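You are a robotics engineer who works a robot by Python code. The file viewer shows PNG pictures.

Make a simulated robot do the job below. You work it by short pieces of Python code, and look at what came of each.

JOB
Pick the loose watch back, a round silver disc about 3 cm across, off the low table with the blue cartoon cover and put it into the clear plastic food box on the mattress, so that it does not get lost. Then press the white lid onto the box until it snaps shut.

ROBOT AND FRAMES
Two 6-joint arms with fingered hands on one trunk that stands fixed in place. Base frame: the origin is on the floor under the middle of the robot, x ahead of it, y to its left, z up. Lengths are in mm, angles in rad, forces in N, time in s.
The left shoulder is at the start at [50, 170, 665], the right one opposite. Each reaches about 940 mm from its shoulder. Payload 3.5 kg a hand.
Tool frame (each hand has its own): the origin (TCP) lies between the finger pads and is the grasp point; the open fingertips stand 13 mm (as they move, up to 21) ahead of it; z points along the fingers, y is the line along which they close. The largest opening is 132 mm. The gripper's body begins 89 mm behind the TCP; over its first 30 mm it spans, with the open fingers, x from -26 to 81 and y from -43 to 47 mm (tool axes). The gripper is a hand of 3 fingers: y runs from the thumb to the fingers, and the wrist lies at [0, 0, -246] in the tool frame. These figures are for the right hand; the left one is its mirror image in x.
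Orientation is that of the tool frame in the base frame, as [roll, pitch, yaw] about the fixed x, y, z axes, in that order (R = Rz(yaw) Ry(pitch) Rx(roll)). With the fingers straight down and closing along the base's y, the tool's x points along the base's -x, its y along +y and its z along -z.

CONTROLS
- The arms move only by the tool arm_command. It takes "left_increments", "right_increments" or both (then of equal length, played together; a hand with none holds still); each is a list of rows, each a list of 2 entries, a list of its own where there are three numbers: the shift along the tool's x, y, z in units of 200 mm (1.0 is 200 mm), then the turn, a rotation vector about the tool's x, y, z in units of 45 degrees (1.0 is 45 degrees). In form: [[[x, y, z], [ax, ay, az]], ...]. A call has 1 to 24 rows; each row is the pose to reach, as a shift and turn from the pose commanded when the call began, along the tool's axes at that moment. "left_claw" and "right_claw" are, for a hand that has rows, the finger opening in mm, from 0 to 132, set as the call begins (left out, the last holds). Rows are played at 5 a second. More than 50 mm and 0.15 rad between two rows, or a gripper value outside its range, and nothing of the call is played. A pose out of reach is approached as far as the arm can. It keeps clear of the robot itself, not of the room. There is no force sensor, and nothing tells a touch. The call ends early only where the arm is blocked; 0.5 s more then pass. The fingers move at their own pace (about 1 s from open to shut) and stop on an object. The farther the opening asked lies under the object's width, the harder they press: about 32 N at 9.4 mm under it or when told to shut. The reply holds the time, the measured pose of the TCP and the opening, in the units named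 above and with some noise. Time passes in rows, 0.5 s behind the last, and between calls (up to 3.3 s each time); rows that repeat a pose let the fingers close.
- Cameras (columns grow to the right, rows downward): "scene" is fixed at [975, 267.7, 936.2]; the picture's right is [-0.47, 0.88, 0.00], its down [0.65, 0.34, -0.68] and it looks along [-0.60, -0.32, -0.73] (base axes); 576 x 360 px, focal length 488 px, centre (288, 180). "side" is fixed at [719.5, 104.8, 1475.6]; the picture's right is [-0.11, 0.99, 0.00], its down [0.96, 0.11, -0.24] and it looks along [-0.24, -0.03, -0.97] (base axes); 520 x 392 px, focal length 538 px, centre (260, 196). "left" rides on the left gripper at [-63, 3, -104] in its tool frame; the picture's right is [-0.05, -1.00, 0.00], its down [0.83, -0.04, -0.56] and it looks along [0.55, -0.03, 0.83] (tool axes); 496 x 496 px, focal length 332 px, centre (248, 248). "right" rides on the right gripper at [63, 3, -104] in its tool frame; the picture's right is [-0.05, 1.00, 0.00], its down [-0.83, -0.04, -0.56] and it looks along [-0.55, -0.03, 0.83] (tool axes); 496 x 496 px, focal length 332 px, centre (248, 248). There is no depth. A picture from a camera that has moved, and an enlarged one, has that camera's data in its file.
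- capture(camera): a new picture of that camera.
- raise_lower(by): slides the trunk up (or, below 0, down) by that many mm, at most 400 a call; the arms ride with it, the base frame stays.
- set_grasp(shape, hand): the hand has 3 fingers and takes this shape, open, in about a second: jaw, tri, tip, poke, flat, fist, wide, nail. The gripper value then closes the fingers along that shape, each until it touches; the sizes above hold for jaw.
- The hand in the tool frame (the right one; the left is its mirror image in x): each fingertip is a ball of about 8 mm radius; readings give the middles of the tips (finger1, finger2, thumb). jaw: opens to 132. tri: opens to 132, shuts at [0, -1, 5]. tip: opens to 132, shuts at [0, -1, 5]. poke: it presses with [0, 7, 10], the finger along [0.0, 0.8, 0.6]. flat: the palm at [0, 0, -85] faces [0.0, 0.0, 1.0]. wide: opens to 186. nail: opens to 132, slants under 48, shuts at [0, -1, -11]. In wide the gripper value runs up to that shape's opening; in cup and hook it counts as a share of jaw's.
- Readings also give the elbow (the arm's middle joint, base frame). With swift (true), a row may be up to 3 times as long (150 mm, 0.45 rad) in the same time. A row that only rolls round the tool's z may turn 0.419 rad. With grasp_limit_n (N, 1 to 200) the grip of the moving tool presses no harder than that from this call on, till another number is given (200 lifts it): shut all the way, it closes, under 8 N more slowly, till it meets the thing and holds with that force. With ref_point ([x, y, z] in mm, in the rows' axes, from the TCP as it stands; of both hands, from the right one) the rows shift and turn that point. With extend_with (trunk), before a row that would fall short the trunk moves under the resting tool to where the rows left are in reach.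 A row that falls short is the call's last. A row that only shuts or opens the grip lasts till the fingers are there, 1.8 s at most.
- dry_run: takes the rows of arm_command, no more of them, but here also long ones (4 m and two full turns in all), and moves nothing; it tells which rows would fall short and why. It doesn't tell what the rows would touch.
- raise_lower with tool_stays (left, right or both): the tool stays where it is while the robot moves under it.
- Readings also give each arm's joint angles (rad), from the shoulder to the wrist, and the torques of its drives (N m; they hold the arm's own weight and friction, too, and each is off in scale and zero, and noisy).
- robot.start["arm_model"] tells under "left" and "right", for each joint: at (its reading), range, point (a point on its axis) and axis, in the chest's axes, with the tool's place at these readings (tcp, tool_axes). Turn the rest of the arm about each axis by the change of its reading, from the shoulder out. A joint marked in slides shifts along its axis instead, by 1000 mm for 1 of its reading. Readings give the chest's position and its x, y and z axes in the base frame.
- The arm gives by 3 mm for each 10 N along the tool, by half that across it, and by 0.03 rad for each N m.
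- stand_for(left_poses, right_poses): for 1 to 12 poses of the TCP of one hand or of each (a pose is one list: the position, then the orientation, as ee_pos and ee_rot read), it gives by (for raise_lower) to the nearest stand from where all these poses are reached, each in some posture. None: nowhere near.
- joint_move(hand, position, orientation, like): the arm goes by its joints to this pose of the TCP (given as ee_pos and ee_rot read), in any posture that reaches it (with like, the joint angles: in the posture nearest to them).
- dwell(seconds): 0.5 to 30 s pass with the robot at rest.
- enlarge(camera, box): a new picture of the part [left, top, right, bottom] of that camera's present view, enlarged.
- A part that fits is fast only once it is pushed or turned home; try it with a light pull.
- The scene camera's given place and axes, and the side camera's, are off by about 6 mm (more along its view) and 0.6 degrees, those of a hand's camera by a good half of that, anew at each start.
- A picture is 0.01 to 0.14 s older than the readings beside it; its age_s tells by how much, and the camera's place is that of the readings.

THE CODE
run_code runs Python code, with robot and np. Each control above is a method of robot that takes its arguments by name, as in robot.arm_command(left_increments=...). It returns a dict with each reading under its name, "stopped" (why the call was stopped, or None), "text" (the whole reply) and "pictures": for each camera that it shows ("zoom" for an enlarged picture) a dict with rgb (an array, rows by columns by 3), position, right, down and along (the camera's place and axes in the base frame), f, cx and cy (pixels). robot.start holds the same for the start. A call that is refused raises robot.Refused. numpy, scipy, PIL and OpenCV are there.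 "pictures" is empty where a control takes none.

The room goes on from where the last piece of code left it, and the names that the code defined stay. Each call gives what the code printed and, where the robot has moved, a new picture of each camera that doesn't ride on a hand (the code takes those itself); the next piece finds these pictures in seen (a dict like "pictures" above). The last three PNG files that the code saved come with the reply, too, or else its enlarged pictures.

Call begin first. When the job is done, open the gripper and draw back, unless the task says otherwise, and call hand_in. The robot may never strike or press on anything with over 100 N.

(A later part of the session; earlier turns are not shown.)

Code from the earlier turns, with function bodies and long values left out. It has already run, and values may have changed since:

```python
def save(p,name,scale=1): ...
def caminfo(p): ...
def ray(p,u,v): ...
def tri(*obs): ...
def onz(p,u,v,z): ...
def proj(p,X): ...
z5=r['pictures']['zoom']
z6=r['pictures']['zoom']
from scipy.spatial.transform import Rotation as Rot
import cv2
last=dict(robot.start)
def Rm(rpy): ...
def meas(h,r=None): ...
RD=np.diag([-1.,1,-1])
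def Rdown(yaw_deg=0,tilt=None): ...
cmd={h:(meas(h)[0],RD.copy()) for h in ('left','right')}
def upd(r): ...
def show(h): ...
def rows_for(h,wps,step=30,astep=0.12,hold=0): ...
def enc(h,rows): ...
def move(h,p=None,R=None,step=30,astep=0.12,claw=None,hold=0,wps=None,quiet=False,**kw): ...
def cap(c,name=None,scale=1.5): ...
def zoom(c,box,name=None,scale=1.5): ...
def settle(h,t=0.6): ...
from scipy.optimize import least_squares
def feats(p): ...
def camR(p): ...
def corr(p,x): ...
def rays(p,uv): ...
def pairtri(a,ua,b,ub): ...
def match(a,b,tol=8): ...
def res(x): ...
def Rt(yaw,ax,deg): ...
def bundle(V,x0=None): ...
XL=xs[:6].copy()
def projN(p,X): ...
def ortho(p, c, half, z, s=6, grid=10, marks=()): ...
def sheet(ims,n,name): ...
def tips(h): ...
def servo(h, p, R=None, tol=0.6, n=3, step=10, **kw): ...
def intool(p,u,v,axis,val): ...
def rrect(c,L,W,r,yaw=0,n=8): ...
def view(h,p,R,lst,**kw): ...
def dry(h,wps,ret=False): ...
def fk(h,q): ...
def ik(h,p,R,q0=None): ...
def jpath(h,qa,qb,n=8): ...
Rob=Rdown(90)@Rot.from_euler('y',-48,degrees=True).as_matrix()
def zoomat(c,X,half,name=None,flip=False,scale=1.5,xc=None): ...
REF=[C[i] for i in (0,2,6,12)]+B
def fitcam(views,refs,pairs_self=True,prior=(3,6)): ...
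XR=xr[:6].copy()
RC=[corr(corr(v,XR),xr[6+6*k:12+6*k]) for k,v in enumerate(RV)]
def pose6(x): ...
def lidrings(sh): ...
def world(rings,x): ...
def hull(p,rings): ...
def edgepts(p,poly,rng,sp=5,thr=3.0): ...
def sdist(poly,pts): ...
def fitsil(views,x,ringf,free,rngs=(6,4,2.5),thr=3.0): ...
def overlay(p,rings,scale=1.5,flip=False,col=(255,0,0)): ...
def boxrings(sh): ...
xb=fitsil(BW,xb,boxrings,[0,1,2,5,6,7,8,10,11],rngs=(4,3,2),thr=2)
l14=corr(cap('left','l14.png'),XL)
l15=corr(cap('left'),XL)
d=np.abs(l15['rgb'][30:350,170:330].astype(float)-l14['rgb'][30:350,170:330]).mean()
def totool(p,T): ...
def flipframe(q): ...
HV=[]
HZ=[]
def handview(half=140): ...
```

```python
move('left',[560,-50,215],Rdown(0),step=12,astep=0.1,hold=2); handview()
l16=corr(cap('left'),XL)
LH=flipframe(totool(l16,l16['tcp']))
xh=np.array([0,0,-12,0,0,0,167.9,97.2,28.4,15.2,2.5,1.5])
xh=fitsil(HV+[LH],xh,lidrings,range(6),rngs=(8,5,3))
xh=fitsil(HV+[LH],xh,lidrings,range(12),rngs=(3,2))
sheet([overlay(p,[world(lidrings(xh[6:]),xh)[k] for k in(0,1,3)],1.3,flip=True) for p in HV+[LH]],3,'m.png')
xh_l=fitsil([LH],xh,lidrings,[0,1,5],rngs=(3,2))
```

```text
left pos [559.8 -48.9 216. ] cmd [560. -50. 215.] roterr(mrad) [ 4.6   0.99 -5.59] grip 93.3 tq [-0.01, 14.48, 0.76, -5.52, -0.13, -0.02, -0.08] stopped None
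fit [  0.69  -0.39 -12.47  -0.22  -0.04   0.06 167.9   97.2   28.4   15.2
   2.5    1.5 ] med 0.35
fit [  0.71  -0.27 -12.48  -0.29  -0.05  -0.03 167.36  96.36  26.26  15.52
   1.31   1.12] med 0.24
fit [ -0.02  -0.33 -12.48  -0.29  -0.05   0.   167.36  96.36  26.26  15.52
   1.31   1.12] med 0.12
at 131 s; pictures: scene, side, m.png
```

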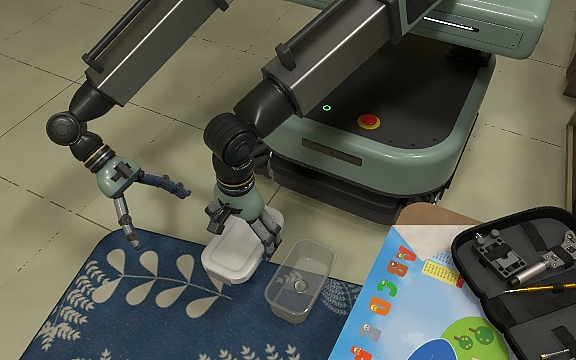

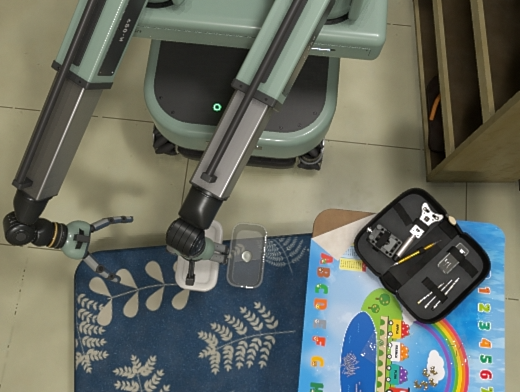

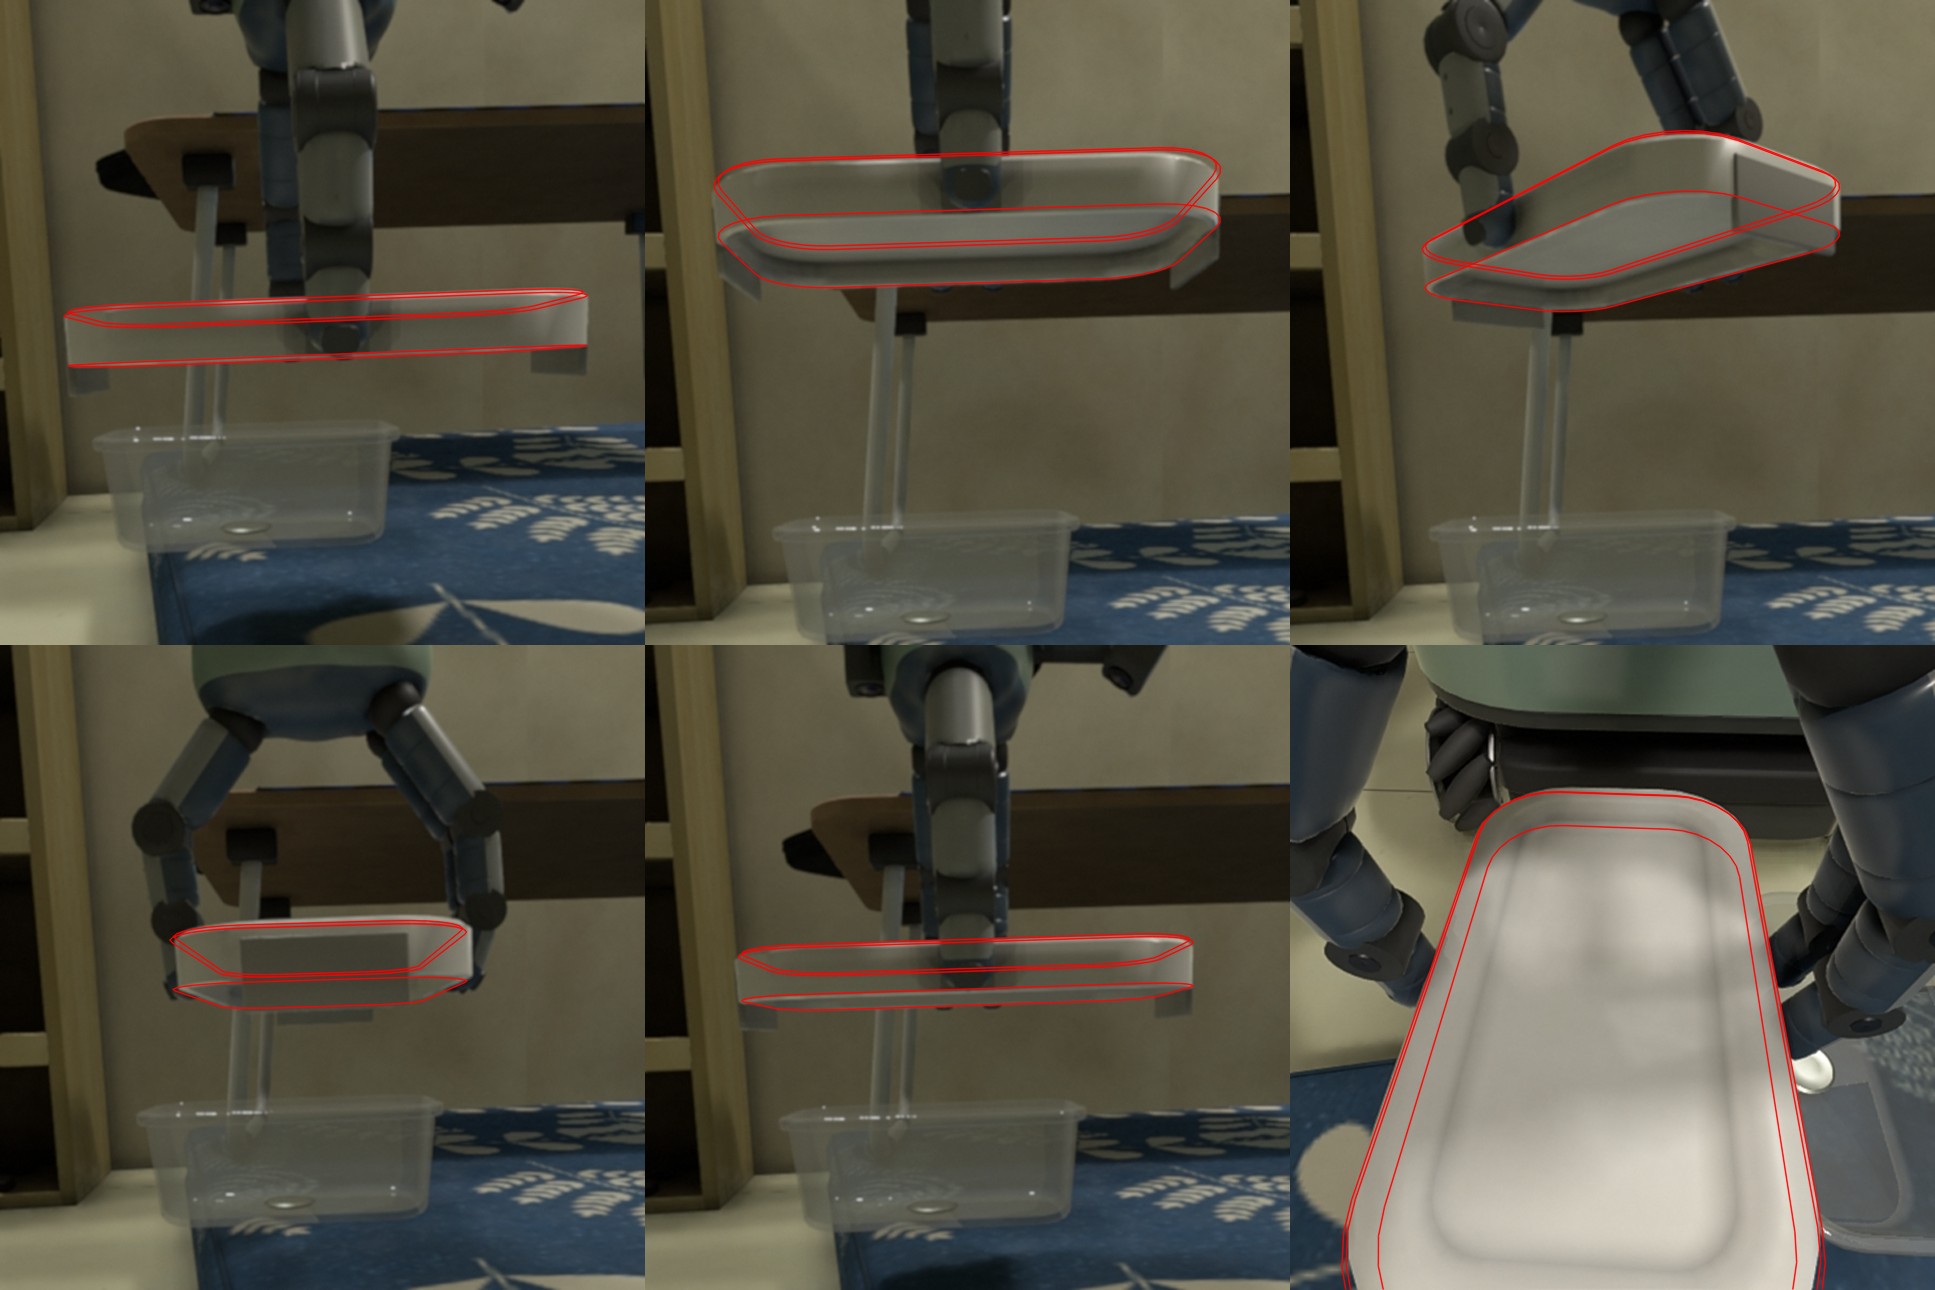

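```python
def servo6(h,p,R,n=2,tol=0.5,atol=0.0025):
    for i in range(n):
        pm,Rm_=meas(h);e=np.array(p,float)-pm;er=Rot.from_matrix(R@Rm_.T).as_rotvec()
        if np.abs(e).max()<tol and np.abs(er).max()<atol: break
        move(h,cmd[h][0]+e*0.8,Rot.from_rotvec(er*0.8).as_matrix()@cmd[h][1],hold=2,quiet=True)
    pm,Rm_=meas(h);print('servo',pm,Rot.from_matrix(Rm_@R.T).as_rotvec()*1000)
Rp=Rot.from_euler('xyz',[0.25,0.05,0],degrees=True).as_matrix()@RD
move('left',[540,59,215],Rot.from_rotvec([0,0,0.005]).as_matrix()@RD,step=15,hold=1)
pr=np.array([543,-160,138.])
if dry('right',[(pr,Rob)],True): move('right',pr,Rob,step=15,hold=1)
move('left',[540,58.5,184],step=8,hold=2)
servo6('left',[539.7,59.5,184],Rp)
z=zoomat('right',[540,59,145],125,'z.png',True,2.5,xc=XR)
zs=zoom('scene',[240,200,380,330],'z2.png')
```

```text
left pos [537.7  59.3 215.2] cmd [540.  59. 215.] roterr(mrad) [ 1.59  0.01 -1.41] grip 93.3 tq [0.32, 12.27, 0.76, -6.5, -0.13, 0.03, -0.07] stopped None
right pos [ 541.6 -159.4  138.1] cmd [ 543. -160.  138.] roterr(mrad) [-1.76 -1.73 -4.13] grip 131.6 tq [0.23, 12.61, -0.28, -12.45, 0.72, -0.3, 0.01] stopped None
left pos [539.1  59.8 183.4] cmd [540.   58.5 184. ] roterr(mrad) [ 1.59  0.01 -1.41] grip 93.3 tq [0.31, 12.22, 0.77, -6.91, -0.08, 0.08, -0.08] stopped None
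servo [539.8  59.6 183.5] [-1.77  1.13 -5.59]
at 137 s; pictures: scene, side, z.png, z2.png
```

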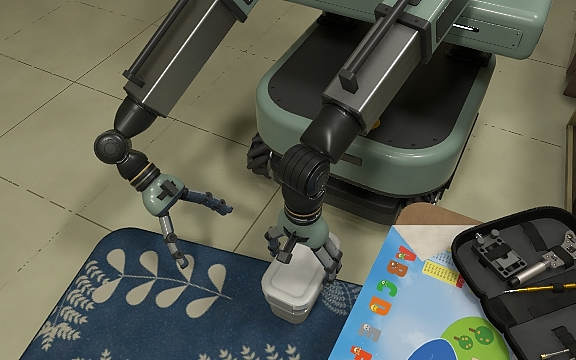

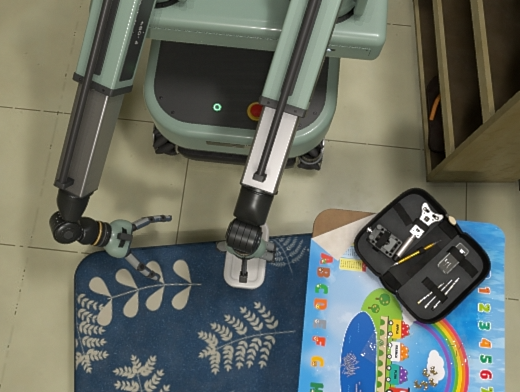

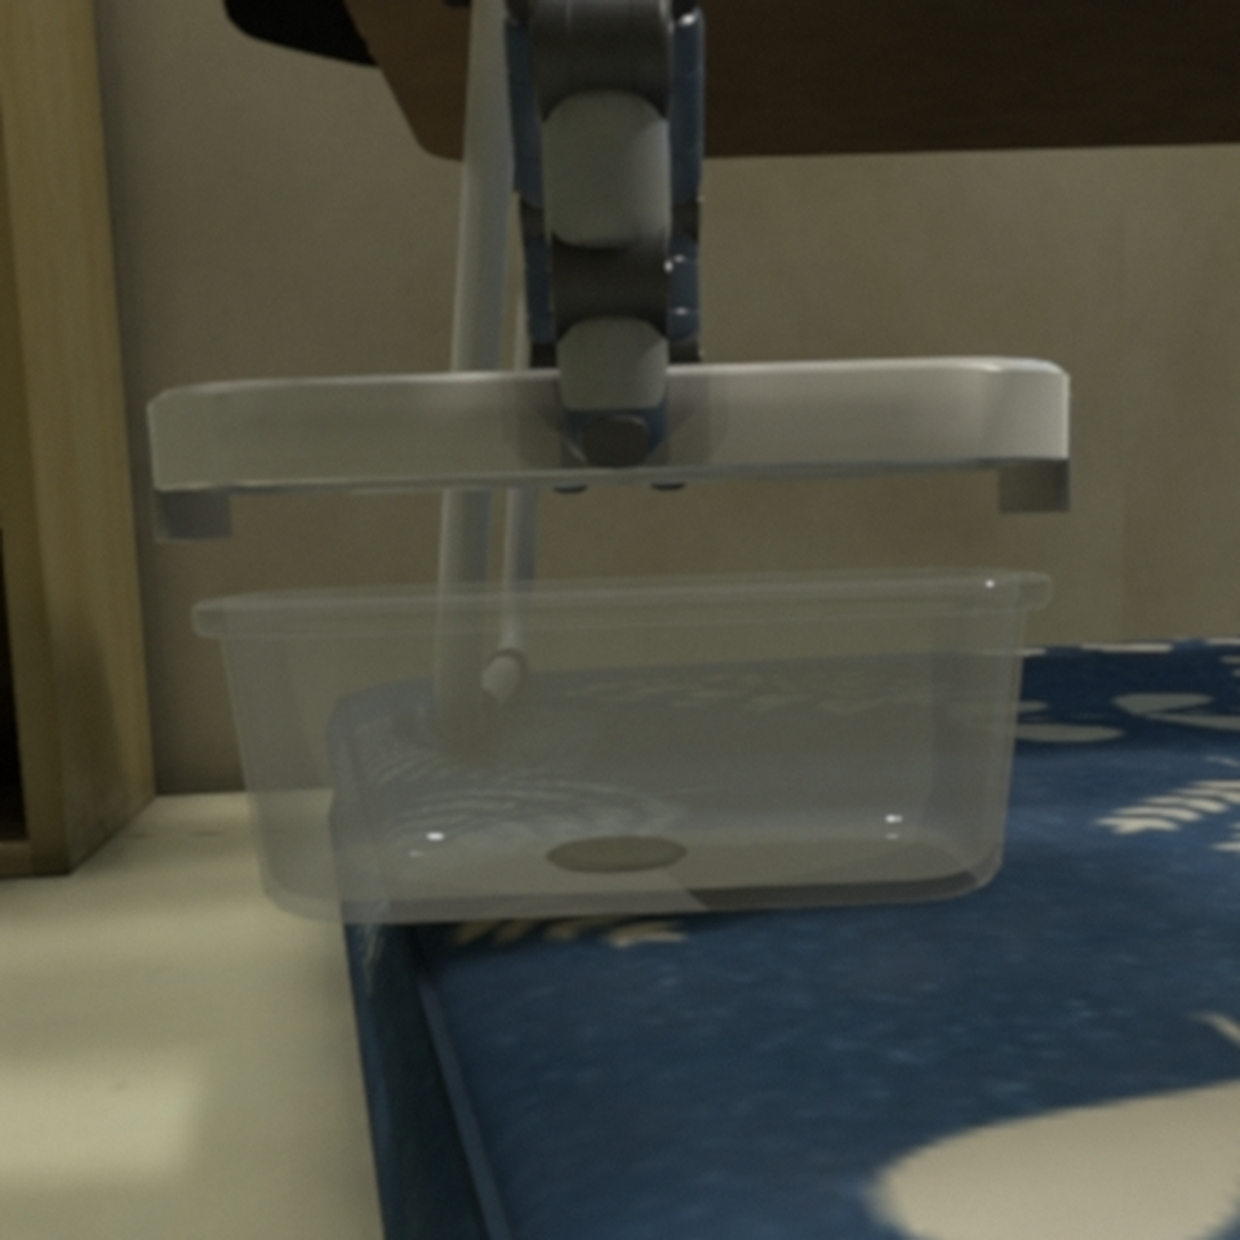

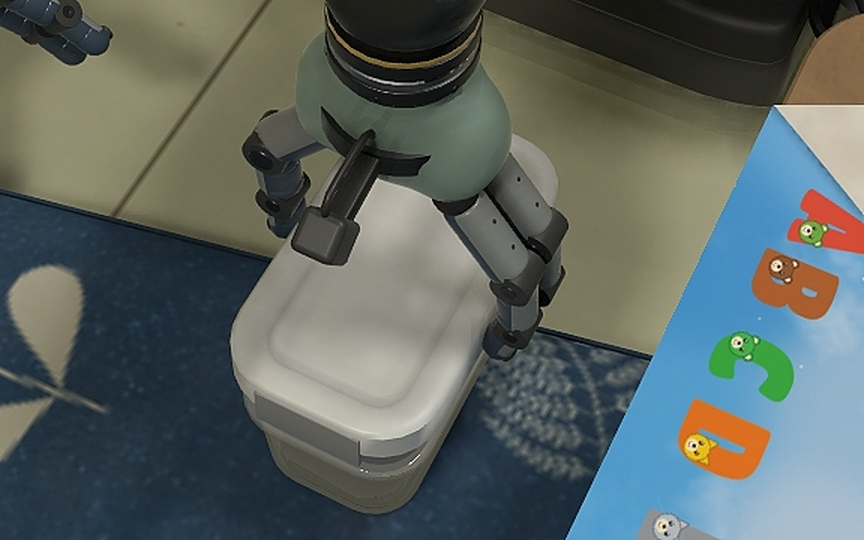

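```python
def lidpose():
    t,R=meas('left');Rw=R@RD.T;tt,Rr=pose6(xh)
    return np.r_[t+Rw@tt,Rot.from_matrix(Rw@Rr).as_euler('xyz',degrees=True),xh[6:]]
def shiftcam(p,x,ringf,rngs):
    # fit a small camera turn so that the known outline matches
    q=p;y=np.zeros(3)
    for rng in rngs:
        Rg=world(ringf(x[6:]),x);E=edgepts(q,hull(q,Rg),rng,thr=1.5)
        f=lambda y: np.r_[sdist(hull(corr(p,np.r_[0,0,0,y]),Rg),E),y*0.02]
        s=least_squares(f,y,loss='cauchy',f_scale=1);y=s.x;q=corr(p,np.r_[0,0,0,y])
    print('cam turn',y,np.median(np.abs(s.fun)));return np.r_[0,0,0,y]
x0=seen
SC0=robot.start['pictures']
xsc=fitcam([SC0['scene']],REF+RC[:2],False,(6,10))[:6]
xsd=fitcam([SC0['side']],REF+RC[:2],False,(6,10))[:6]
zsd=zoom('side',[200,205,300,305]); zsc=zoom('scene',[240,200,380,330])
xp=lidpose(); print('lid by arm',xp[:6])
ims=[]
for nm,p0,p1,xc in (('side',z5,zsd,xsd),('scene',z6,zsc,xsc)):
    a=corr(p0,xc);b=corr(p1,xc)
    xbb=fitsil([a],xb,boxrings,[0,1,5],rngs=(8,5,3),thr=2)
    xll=fitsil([b],xp,lidrings,[0,1,5],rngs=(8,5,3))
    print(nm,'lid-box',(xll-xbb)[[0,1,5]] if False else xll[[0,1,5]]-xbb[[0,1,5]])
    ims+=[cv2.resize(overlay(a,world(boxrings(xbb[6:]),xbb),1.6),(832,600)),cv2.resize(overlay(b,world(lidrings(xll[6:]),xll)[:2],1.6),(832,600))]
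sheet(ims,2,'m.png')
```

```text
matches 568
1.7683483614108344 0.16050511672507545 [ 0.33 -2.24 -9.3  -9.16 -5.4   5.48] sd [1.2  1.57 1.13 1.94 1.49 1.64]
matches 512
1.7571913278855225 0.13458494782780947 [ 3.36 -0.95 -4.62  0.44  2.06  0.51] sd [3.01 2.46 1.61 2.11 2.3  1.55]
lid by arm [540.48  59.36 171.02  -0.14   0.06  -0.35]
fit [540.74  58.99 150.55   0.     0.     0.27 161.78  89.48  25.49   3.
 139.87  71.95  18.    57.  ] med 0.24
fit [541.2   58.87 171.02  -0.14   0.06  -0.35 167.36  96.36  26.26  15.52
   1.31   1.12] med 0.5
side lid-box [ 0.46 -0.12 -0.61]
fit [541.47  59.47 150.55   0.     0.     0.02 161.78  89.48  25.49   3.
 139.87  71.95  18.    57.  ] med 0.3
fit [538.2   58.25 171.02  -0.14   0.06   0.04 167.36  96.36  26.26  15.52
   1.31   1.12] med 0.31
scene lid-box [-3.28 -1.22  0.02]
at 137 s; pictures: m.png
```

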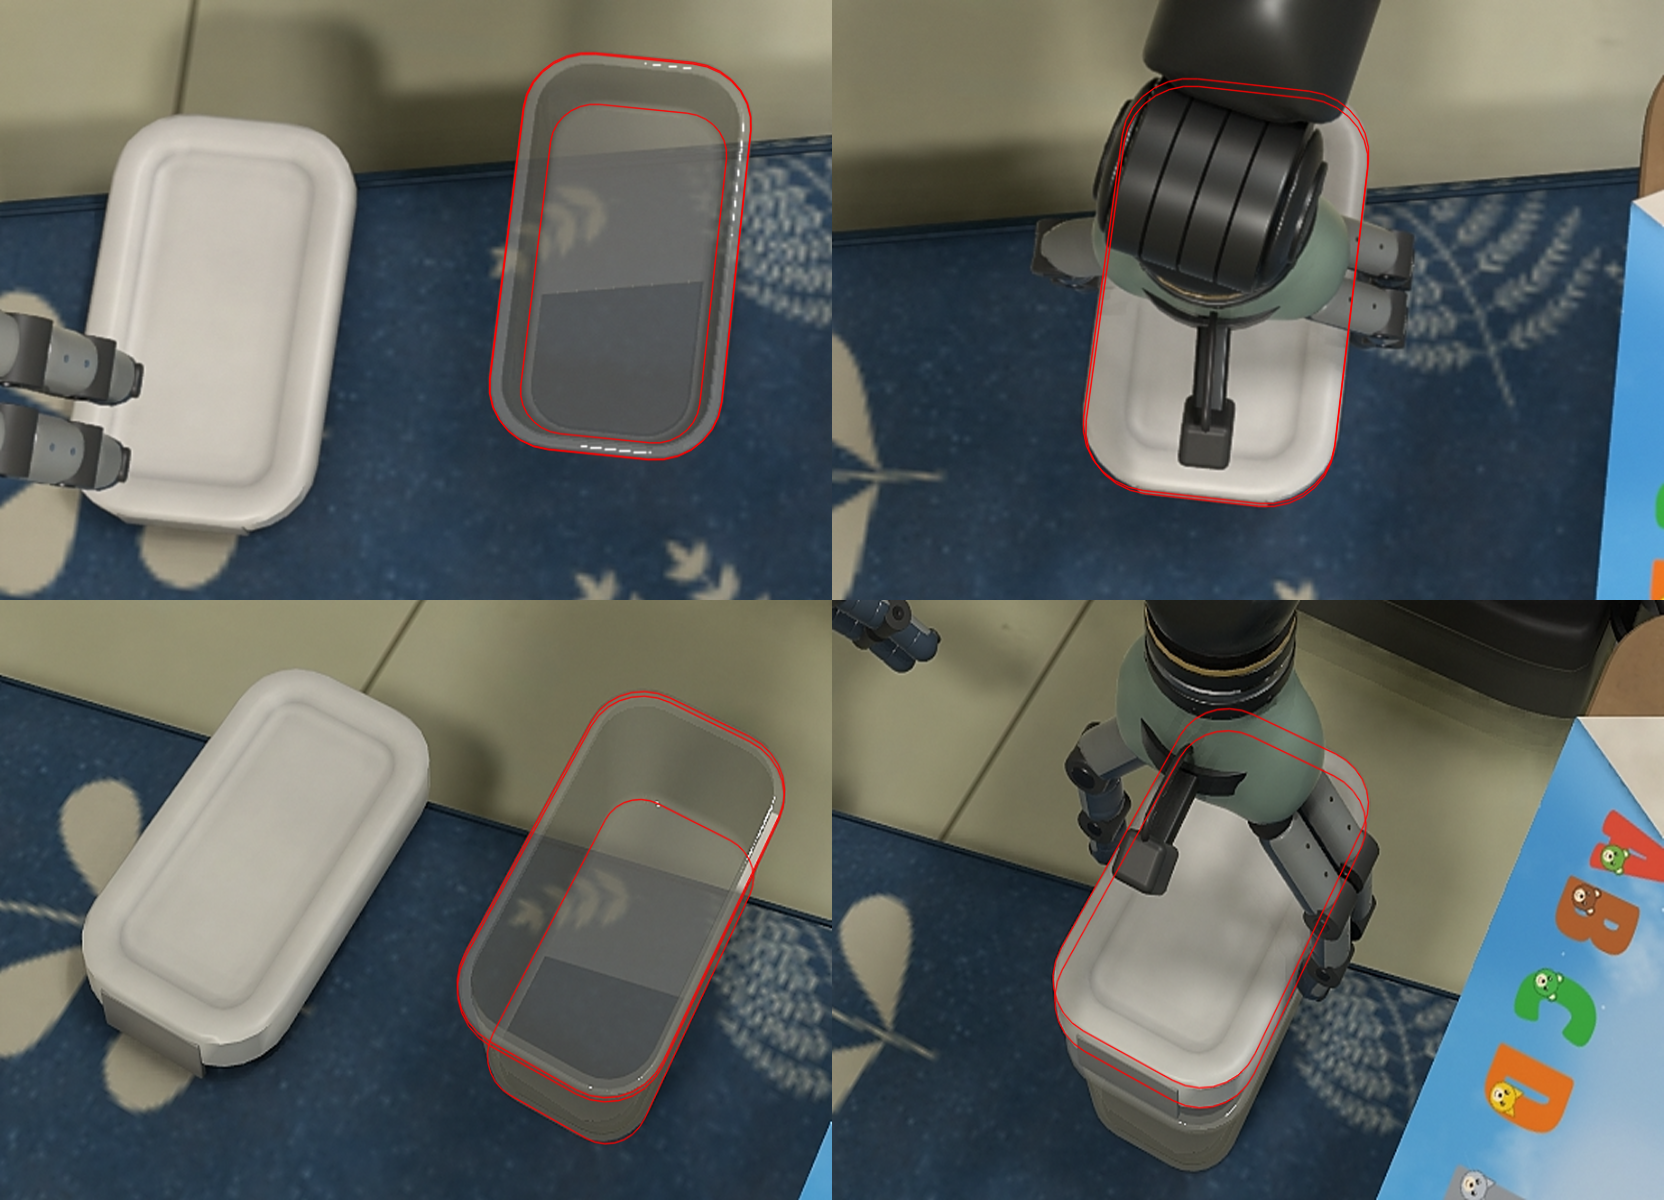

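```python
pc=cmd['left'][0]+np.array([1.1,0,0]); Rc=Rot.from_rotvec([0,0,0.005]).as_matrix()@cmd['left'][1]
move('left',[pc[0],pc[1],173.5],Rc,step=4,hold=2)
print(lidpose()[:6])
z=zoomat('right',[540,59,145],115,'z.png',True,2.5,xc=XR)
```

```text
left pos [539.7  60.4 174.7] cmd [540.78  59.06 173.5 ] roterr(mrad) [-0.83 -3.4  -2.66] grip 93.3 tq [0.76, 12.79, 0.79, -7.2, -0.01, 0.02, -0.11] stopped None
[540.43  60.18 162.22  -0.08  -0.17   0.07]
at 139 s; pictures: scene, side, z.png
```

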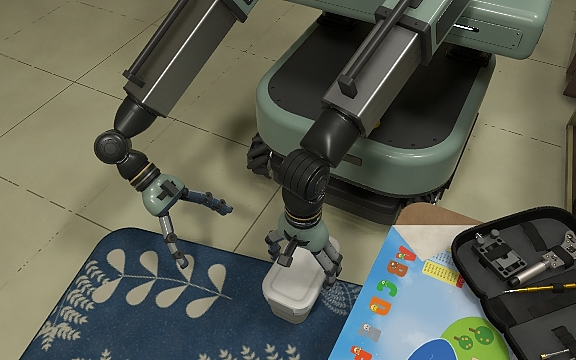

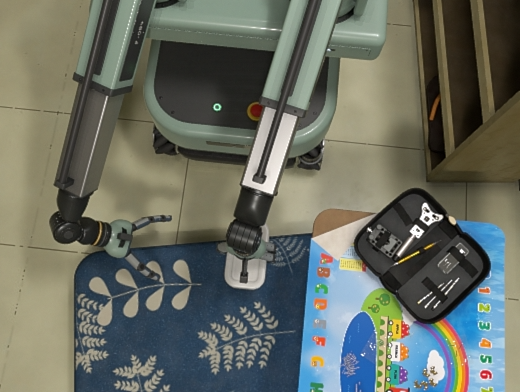

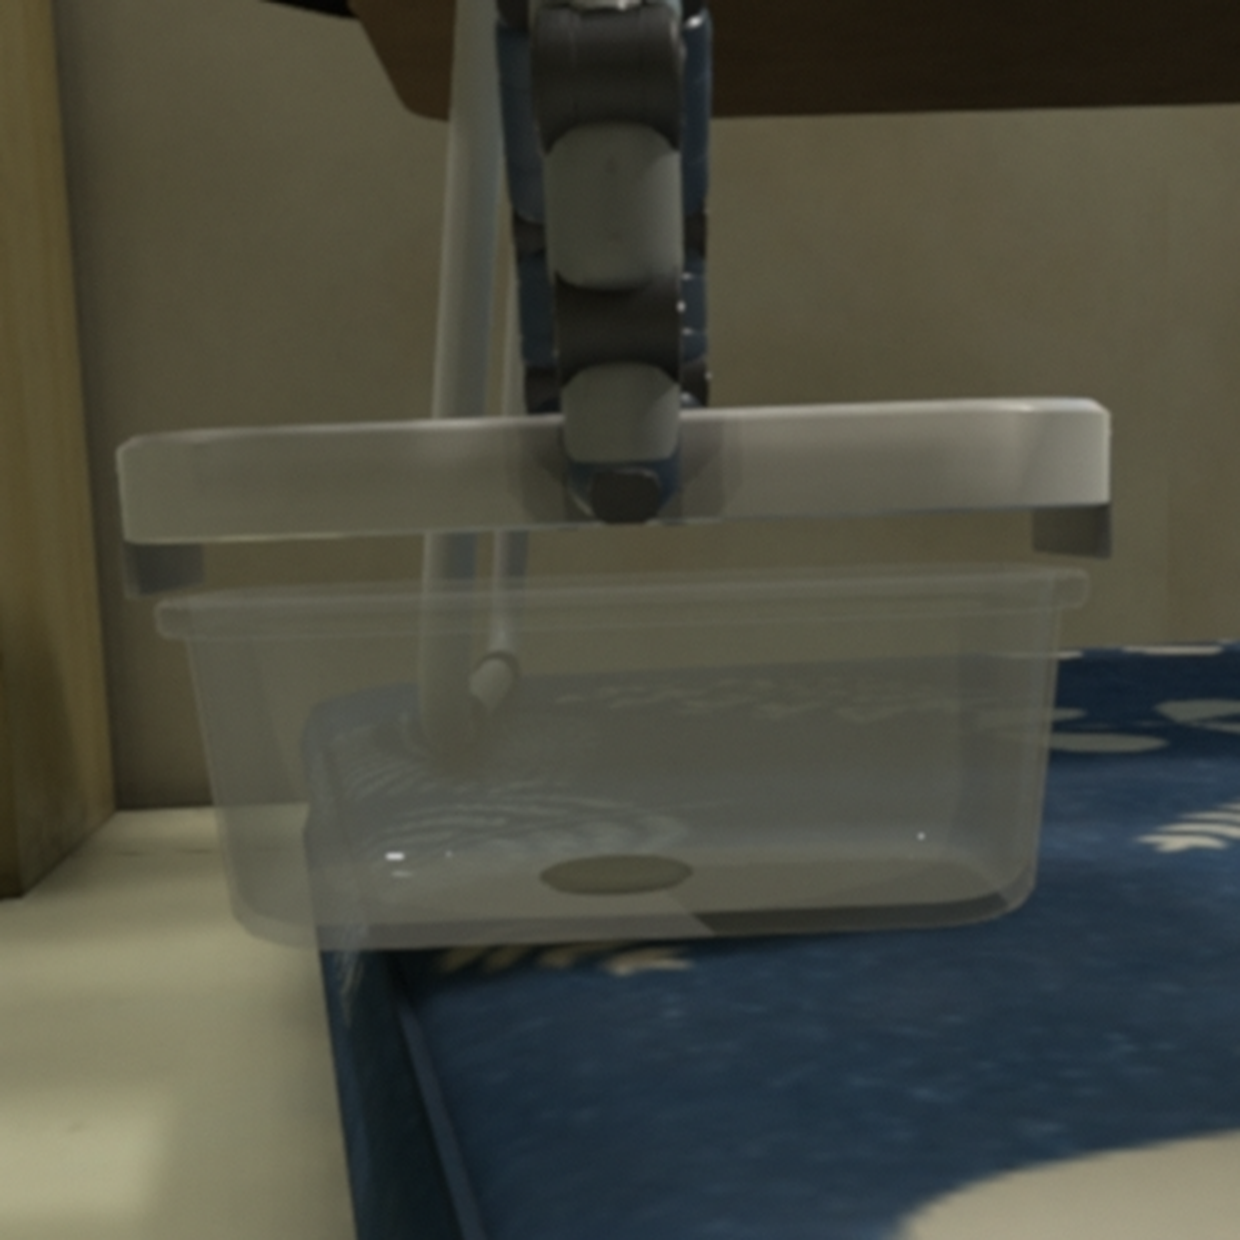

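```python
pc=cmd['left'][0]+np.array([0.7,-0.6,0])
for zc in (168,164,161,158,156,154,152,150,148):
    move('left',[pc[0],pc[1],zc],step=3,hold=1)
    if last['left_joint torques'][1]<11.2: break
print(lidpose()[:6],last['left_fingertips'])
z=zoomat('right',[540,59,145],115,'z.png',True,2.5,xc=XR)
zs=zoom('scene',[240,200,380,330],'z2.png')
```

```text
left pos [540.7  59.2 167. ] cmd [541.48  58.46 168.  ] roterr(mrad) [-0.83 -3.4  -4.85] grip 93.3 tq [0.49, 12.2, 0.71, -7.43, -0.08, 0.1, -0.08] stopped None
left pos [541.3  58.7 164.2] cmd [541.48  58.46 164.  ] roterr(mrad) [-0.83 -3.4  -4.85] grip 93.3 tq [0.51, 12.29, 0.76, -7.42, -0.06, 0.1, -0.09] stopped None
left pos [541.6  59.5 160.3] cmd [541.48  58.46 161.  ] roterr(mrad) [-0.84 -1.4  -2.66] grip 93.2 tq [0.36, 12.25, 0.64, -7.51, -0.08, 0.1, -0.09] stopped None
left pos [541.   59.3 159.7] cmd [541.48  58.46 158.  ] roterr(mrad) [-0.84 -1.4  -4.84] grip 93.0 tq [0.05, 11.76, 0.77, -7.22, -0.11, 0.08, -0.06] stopped None
left pos [541.1  59.2 159.3] cmd [541.48  58.46 156.  ] roterr(mrad) [ 2.17 -4.39 -4.84] grip 93.0 tq [0.05, 10.44, 0.78, -6.38, -0.1, 0.1, -0.03] stopped None
[541.85  59.01 146.82   0.09  -0.22  -0.06] [[-11.6, 55.1, 5.4], [12.2, 54.7, 5.5], [-0.1, -54.5, 3.3]]
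at 142 s; pictures: scene, side, z.png, z2.png
```

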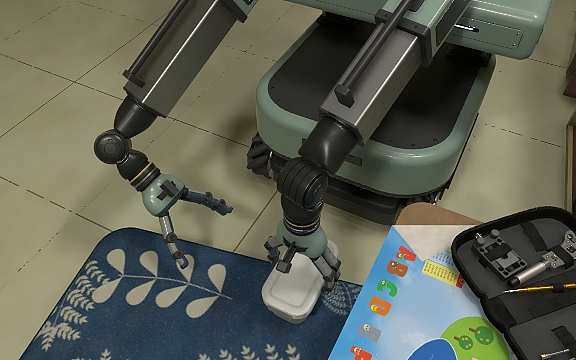

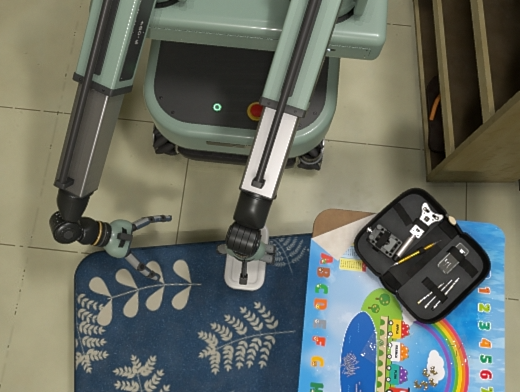

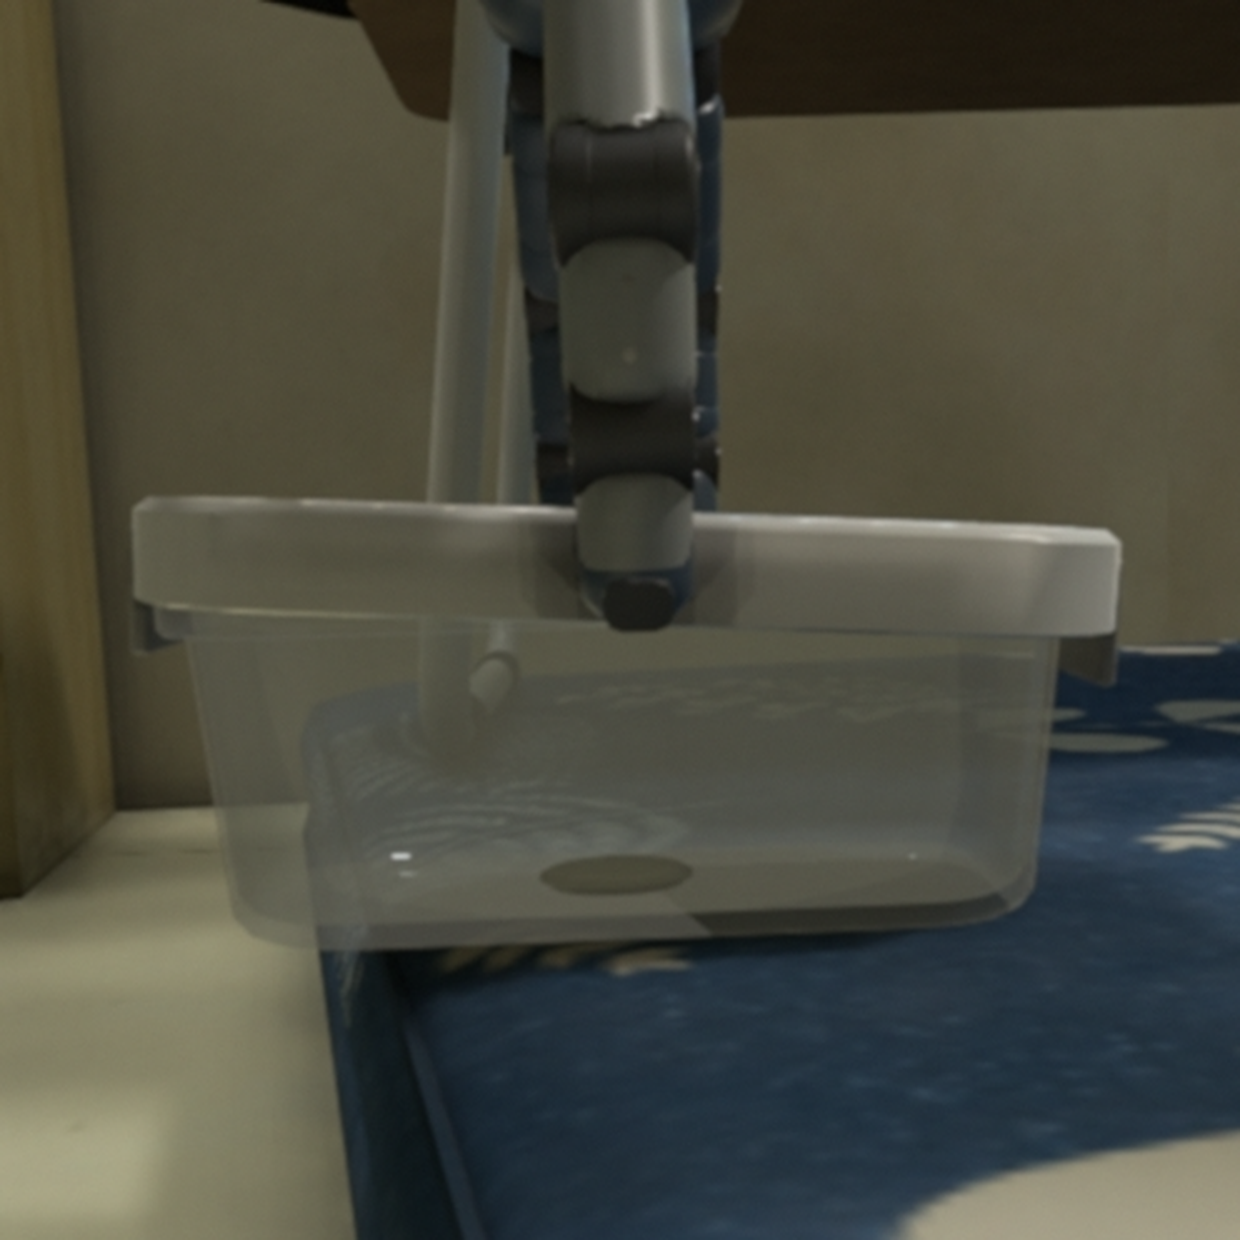

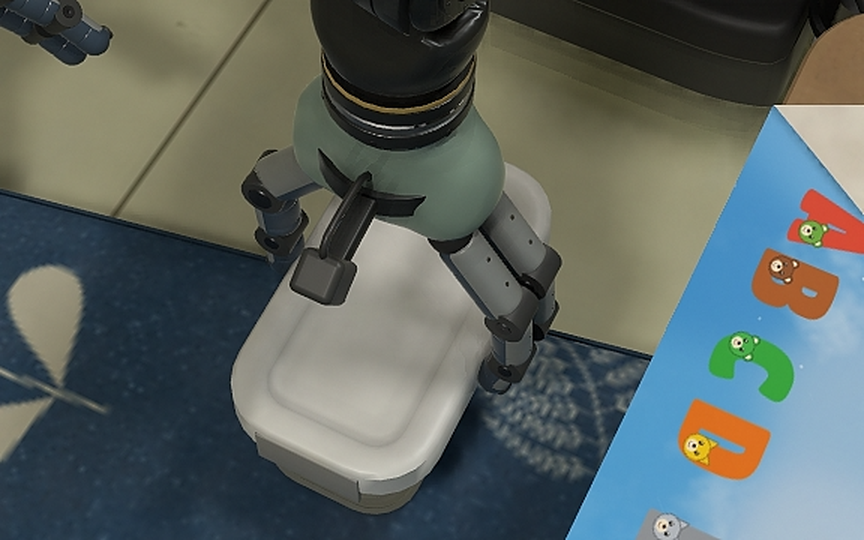

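```python
za=zoomat('right',[468,40,148],42,xc=XR); zb2=zoomat('right',[612,40,148],42,xc=XR)
sheet([cv2.resize(np.asarray(q['rgb'])[::-1,::-1].astype(np.uint8),None,fx=1.6,fy=1.6,interpolation=cv2.INTER_CUBIC) for q in (za,zb2)],2,'m.png')
l17=corr(cap('left'),XL)
zsd=corr(zoom('side',[200,205,300,305]),xsd); zsc=corr(zoom('scene',[240,200,380,330]),xsc)
xp=lidpose(); xp[4]=3.8
xp=fitsil([l17,z,zsc,zsd],xp,lidrings,range(6),rngs=(8,5,3,2))
xbz=fitsil([z],xb,boxrings,[0],rngs=(4,3),thr=2)
sheet([cv2.resize(overlay(p,world(lidrings(xp[6:]),xp)[:2],1.5,flip=f),(744,744)) for p,f in ((l17,0),(z,1))],2,'m2.png')
```

```text
fit [541.77  59.59 147.46   1.72   3.79   0.34 167.36  96.36  26.26  15.52
   1.31   1.12] med 0.2
fit [541.2   59.32 150.55   0.     0.    -0.01 161.78  89.48  25.49   3.
 139.87  71.95  18.    57.  ] med 0.47
at 142 s; pictures: m.png, m2.png
```

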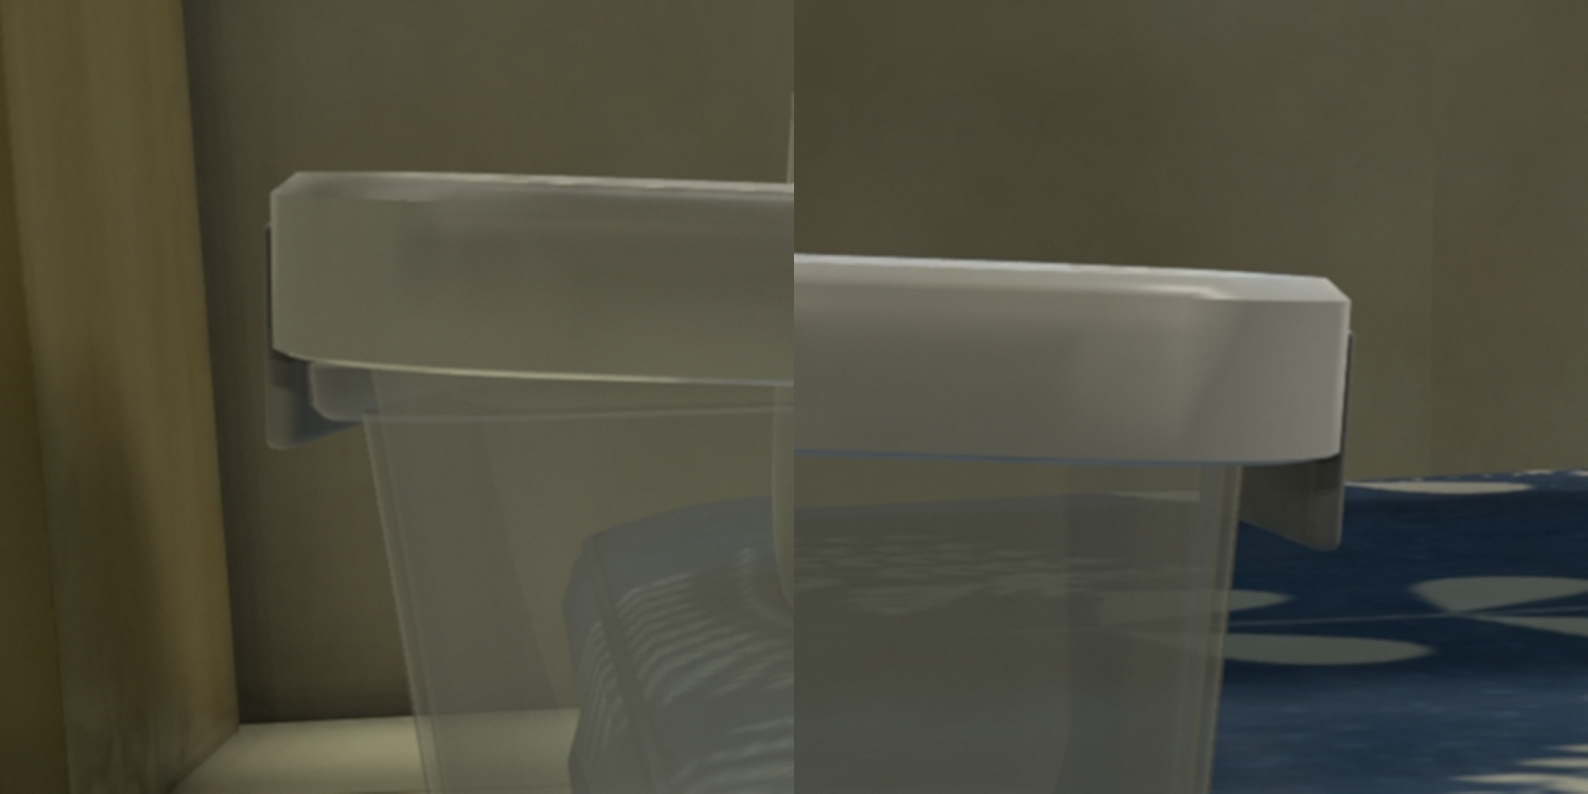

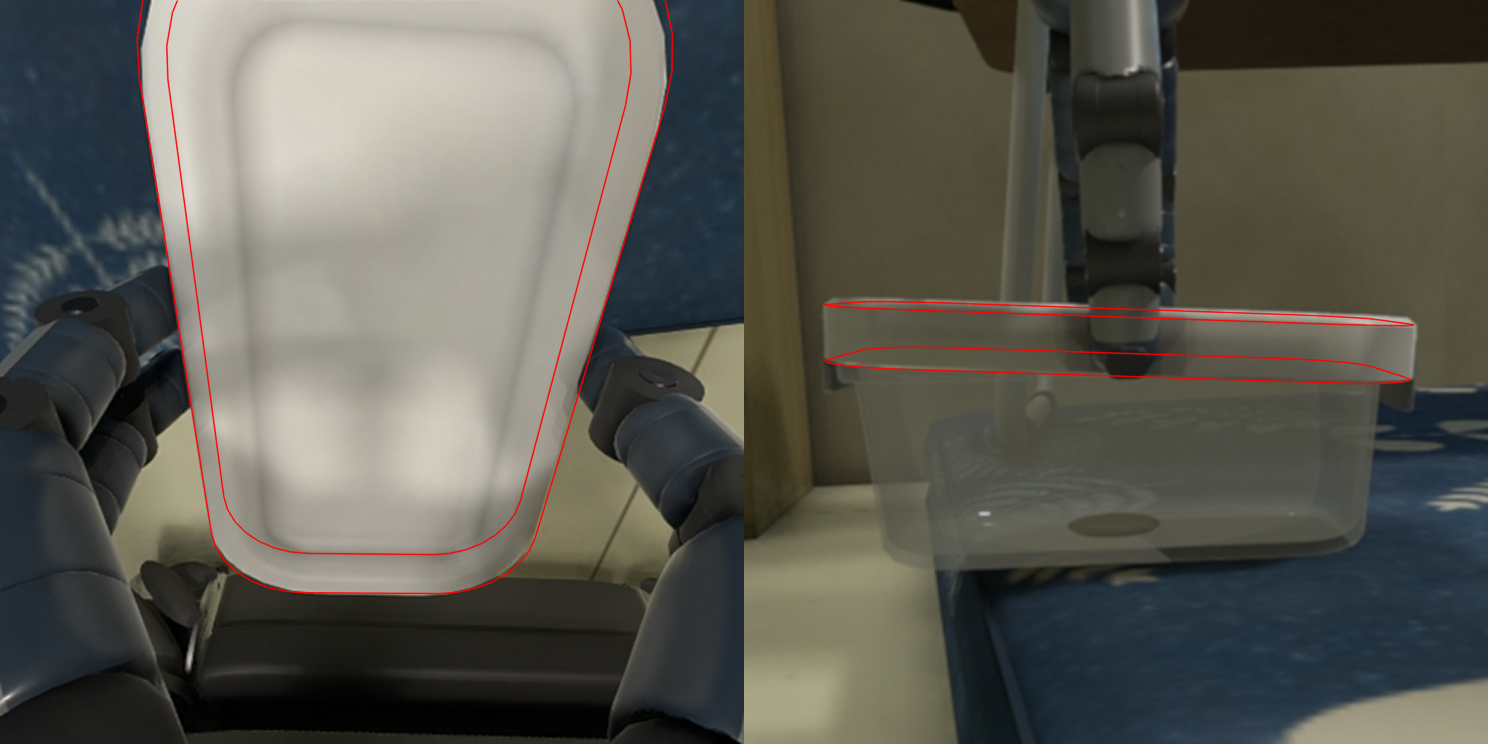

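```python
move('left',[pc[0],pc[1],160.5],hold=1)
pc2=pc+np.array([-1.3,-0.7,0])
move('left',[pc2[0],pc2[1],160.5],hold=1)
for zc in (158,156,154,152,150,148):
    move('left',[pc2[0],pc2[1],zc],step=3,hold=1)
    if last['left_joint torques'][1]<11.0: break
z=zoomat('right',[540,59,145],115,'z.png',True,2.5,xc=XR)
```

```text
left pos [541.1  59.3 160.8] cmd [541.48  58.46 160.5 ] roterr(mrad) [ 0.16 -0.39 -3.66] grip 92.9 tq [0.37, 13.02, 0.71, -7.51, 0.02, 0.01, -0.09] stopped None
left pos [540.9  59.  161.1] cmd [540.18  57.76 160.5 ] roterr(mrad) [ 0.16 -2.39 -3.66] grip 92.9 tq [-0.17, 12.42, 0.77, -7.73, -0.04, 0.07, -0.04] stopped None
left pos [538.7  57.9 159.1] cmd [540.18  57.76 158.  ] roterr(mrad) [ 0.16 -2.39 -3.66] grip 92.9 tq [0.03, 12.03, 0.75, -7.39, -0.06, 0.08, -0.08] stopped None
left pos [540.2  59.  157.1] cmd [540.18  57.76 156.  ] roterr(mrad) [ 0.16 -2.39 -3.66] grip 92.9 tq [0.25, 12.24, 0.62, -7.46, -0.06, 0.09, -0.07] stopped None
left pos [540.1  59.3 154.5] cmd [540.18  57.76 154.  ] roterr(mrad) [ 0.17 -2.39 -2.66] grip 92.9 tq [0.51, 12.24, 0.85, -7.57, -0.06, 0.08, -0.09] stopped None
left pos [540.2  59.2 153.6] cmd [540.18  57.76 152.  ] roterr(mrad) [-0.84 -2.4  -3.66] grip 92.9 tq [0.5, 11.96, 0.62, -7.32, -0.09, 0.13, -0.05] stopped None
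left pos [540.8  59.  152.3] cmd [540.18  57.76 150.  ] roterr(mrad) [-1.83 -6.4  -3.66] grip 92.2 tq [0.57, 10.79, 0.76, -6.74, -0.07, 0.12, -0.1] stopped None
at 146 s; pictures: scene, side, z.png
```

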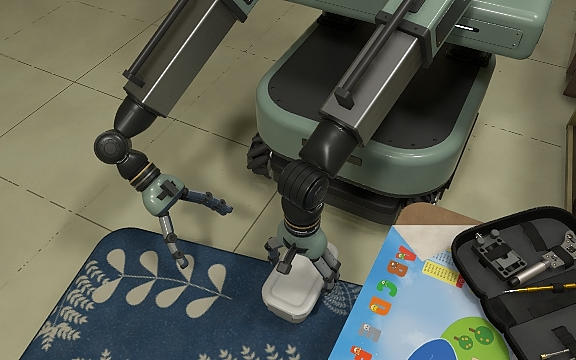

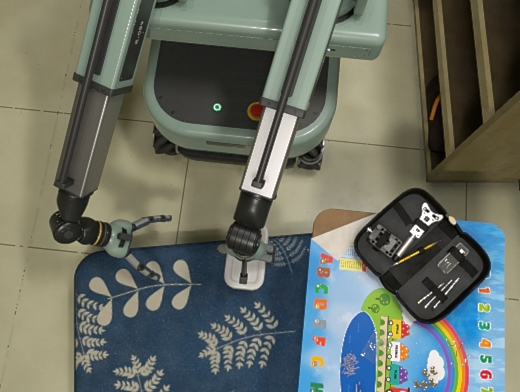

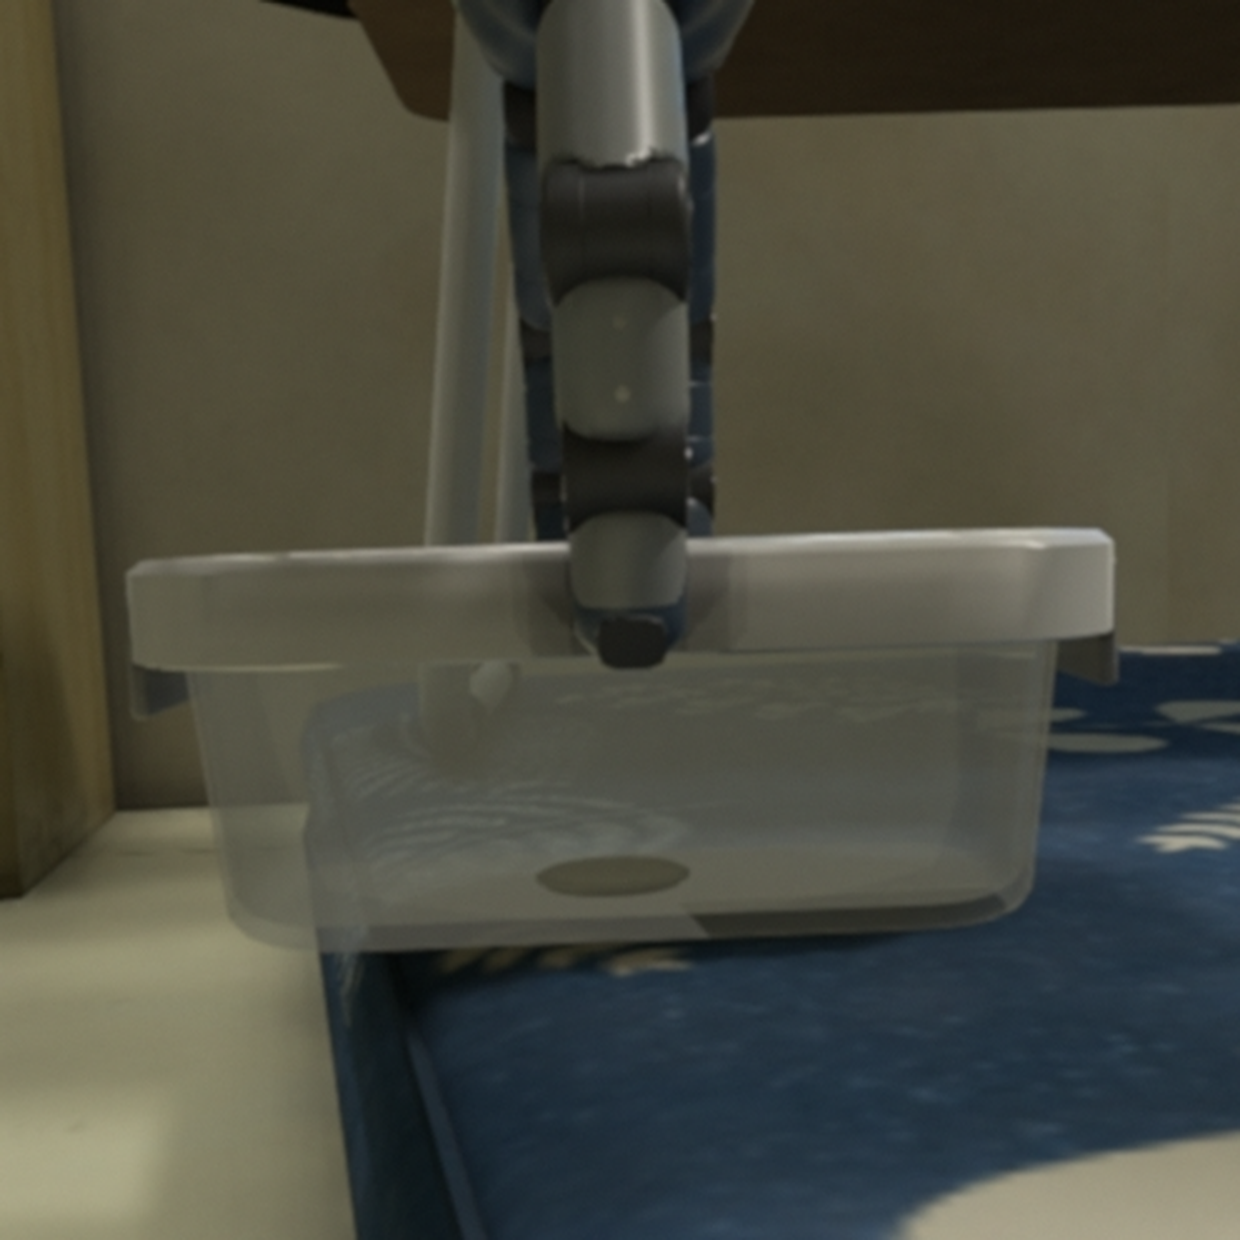

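```python
move('left',[pc2[0],pc2[1],152.5],hold=1)
move('left',claw=115,hold=4)
move('left',[pc2[0],pc2[1],215],step=10,hold=1)
l18=corr(cap('left'),XL)
zpre=zoomat('right',[540,59,145],115,'z.png',True,2.5,xc=XR)
xp=np.r_[540.5,59,141,0,0,0,xh[6:]]
xp=fitsil([l18,zpre],xp,lidrings,range(6),rngs=(6,4,2))
move('left',claw=0,hold=7,grasp_limit_n=200)
print(last['left_fingertips'])
l19=corr(cap('left','l19.png'),XL)
```

```text
left pos [541.   58.6 153.3] cmd [540.18  57.76 152.5 ] roterr(mrad) [-0.82 -6.4  -2.66] grip 92.2 tq [-0.07, 13.25, 0.87, -7.51, -0.12, -0.02, -0.04] stopped None
left pos [541.1  58.5 153.6] cmd [540.18  57.76 152.5 ] roterr(mrad) [ 0.16 -6.39 -6.85] grip 114.7 tq [0.43, 12.69, 0.7, -7.7, -0.05, 0.01, -0.06] stopped None
left pos [539.5  59.2 215.4] cmd [540.18  57.76 215.  ] roterr(mrad) [ 0.17 -6.39 -4.85] grip 114.8 tq [0.37, 12.95, 0.83, -6.4, -0.07, -0.01, -0.09] stopped None
fit [541.01  58.5  141.93   0.41  -0.12  -0.   167.36  96.36  26.26  15.52
   1.31   1.12] med 0.25
left pos [539.5  59.2 215.5] cmd [540.18  57.76 215.  ] roterr(mrad) [ 0.17 -6.39 -4.85] grip 0.0 tq [0.32, 12.69, 0.71, -6.55, -0.07, 0.06, -0.08] stopped None
[[-12.3, -0.6, 2.2], [12.0, -1.8, 2.1], [0.2, 1.5, -0.4]]
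at 157 s; pictures: scene, side, z.png, l19.png
```

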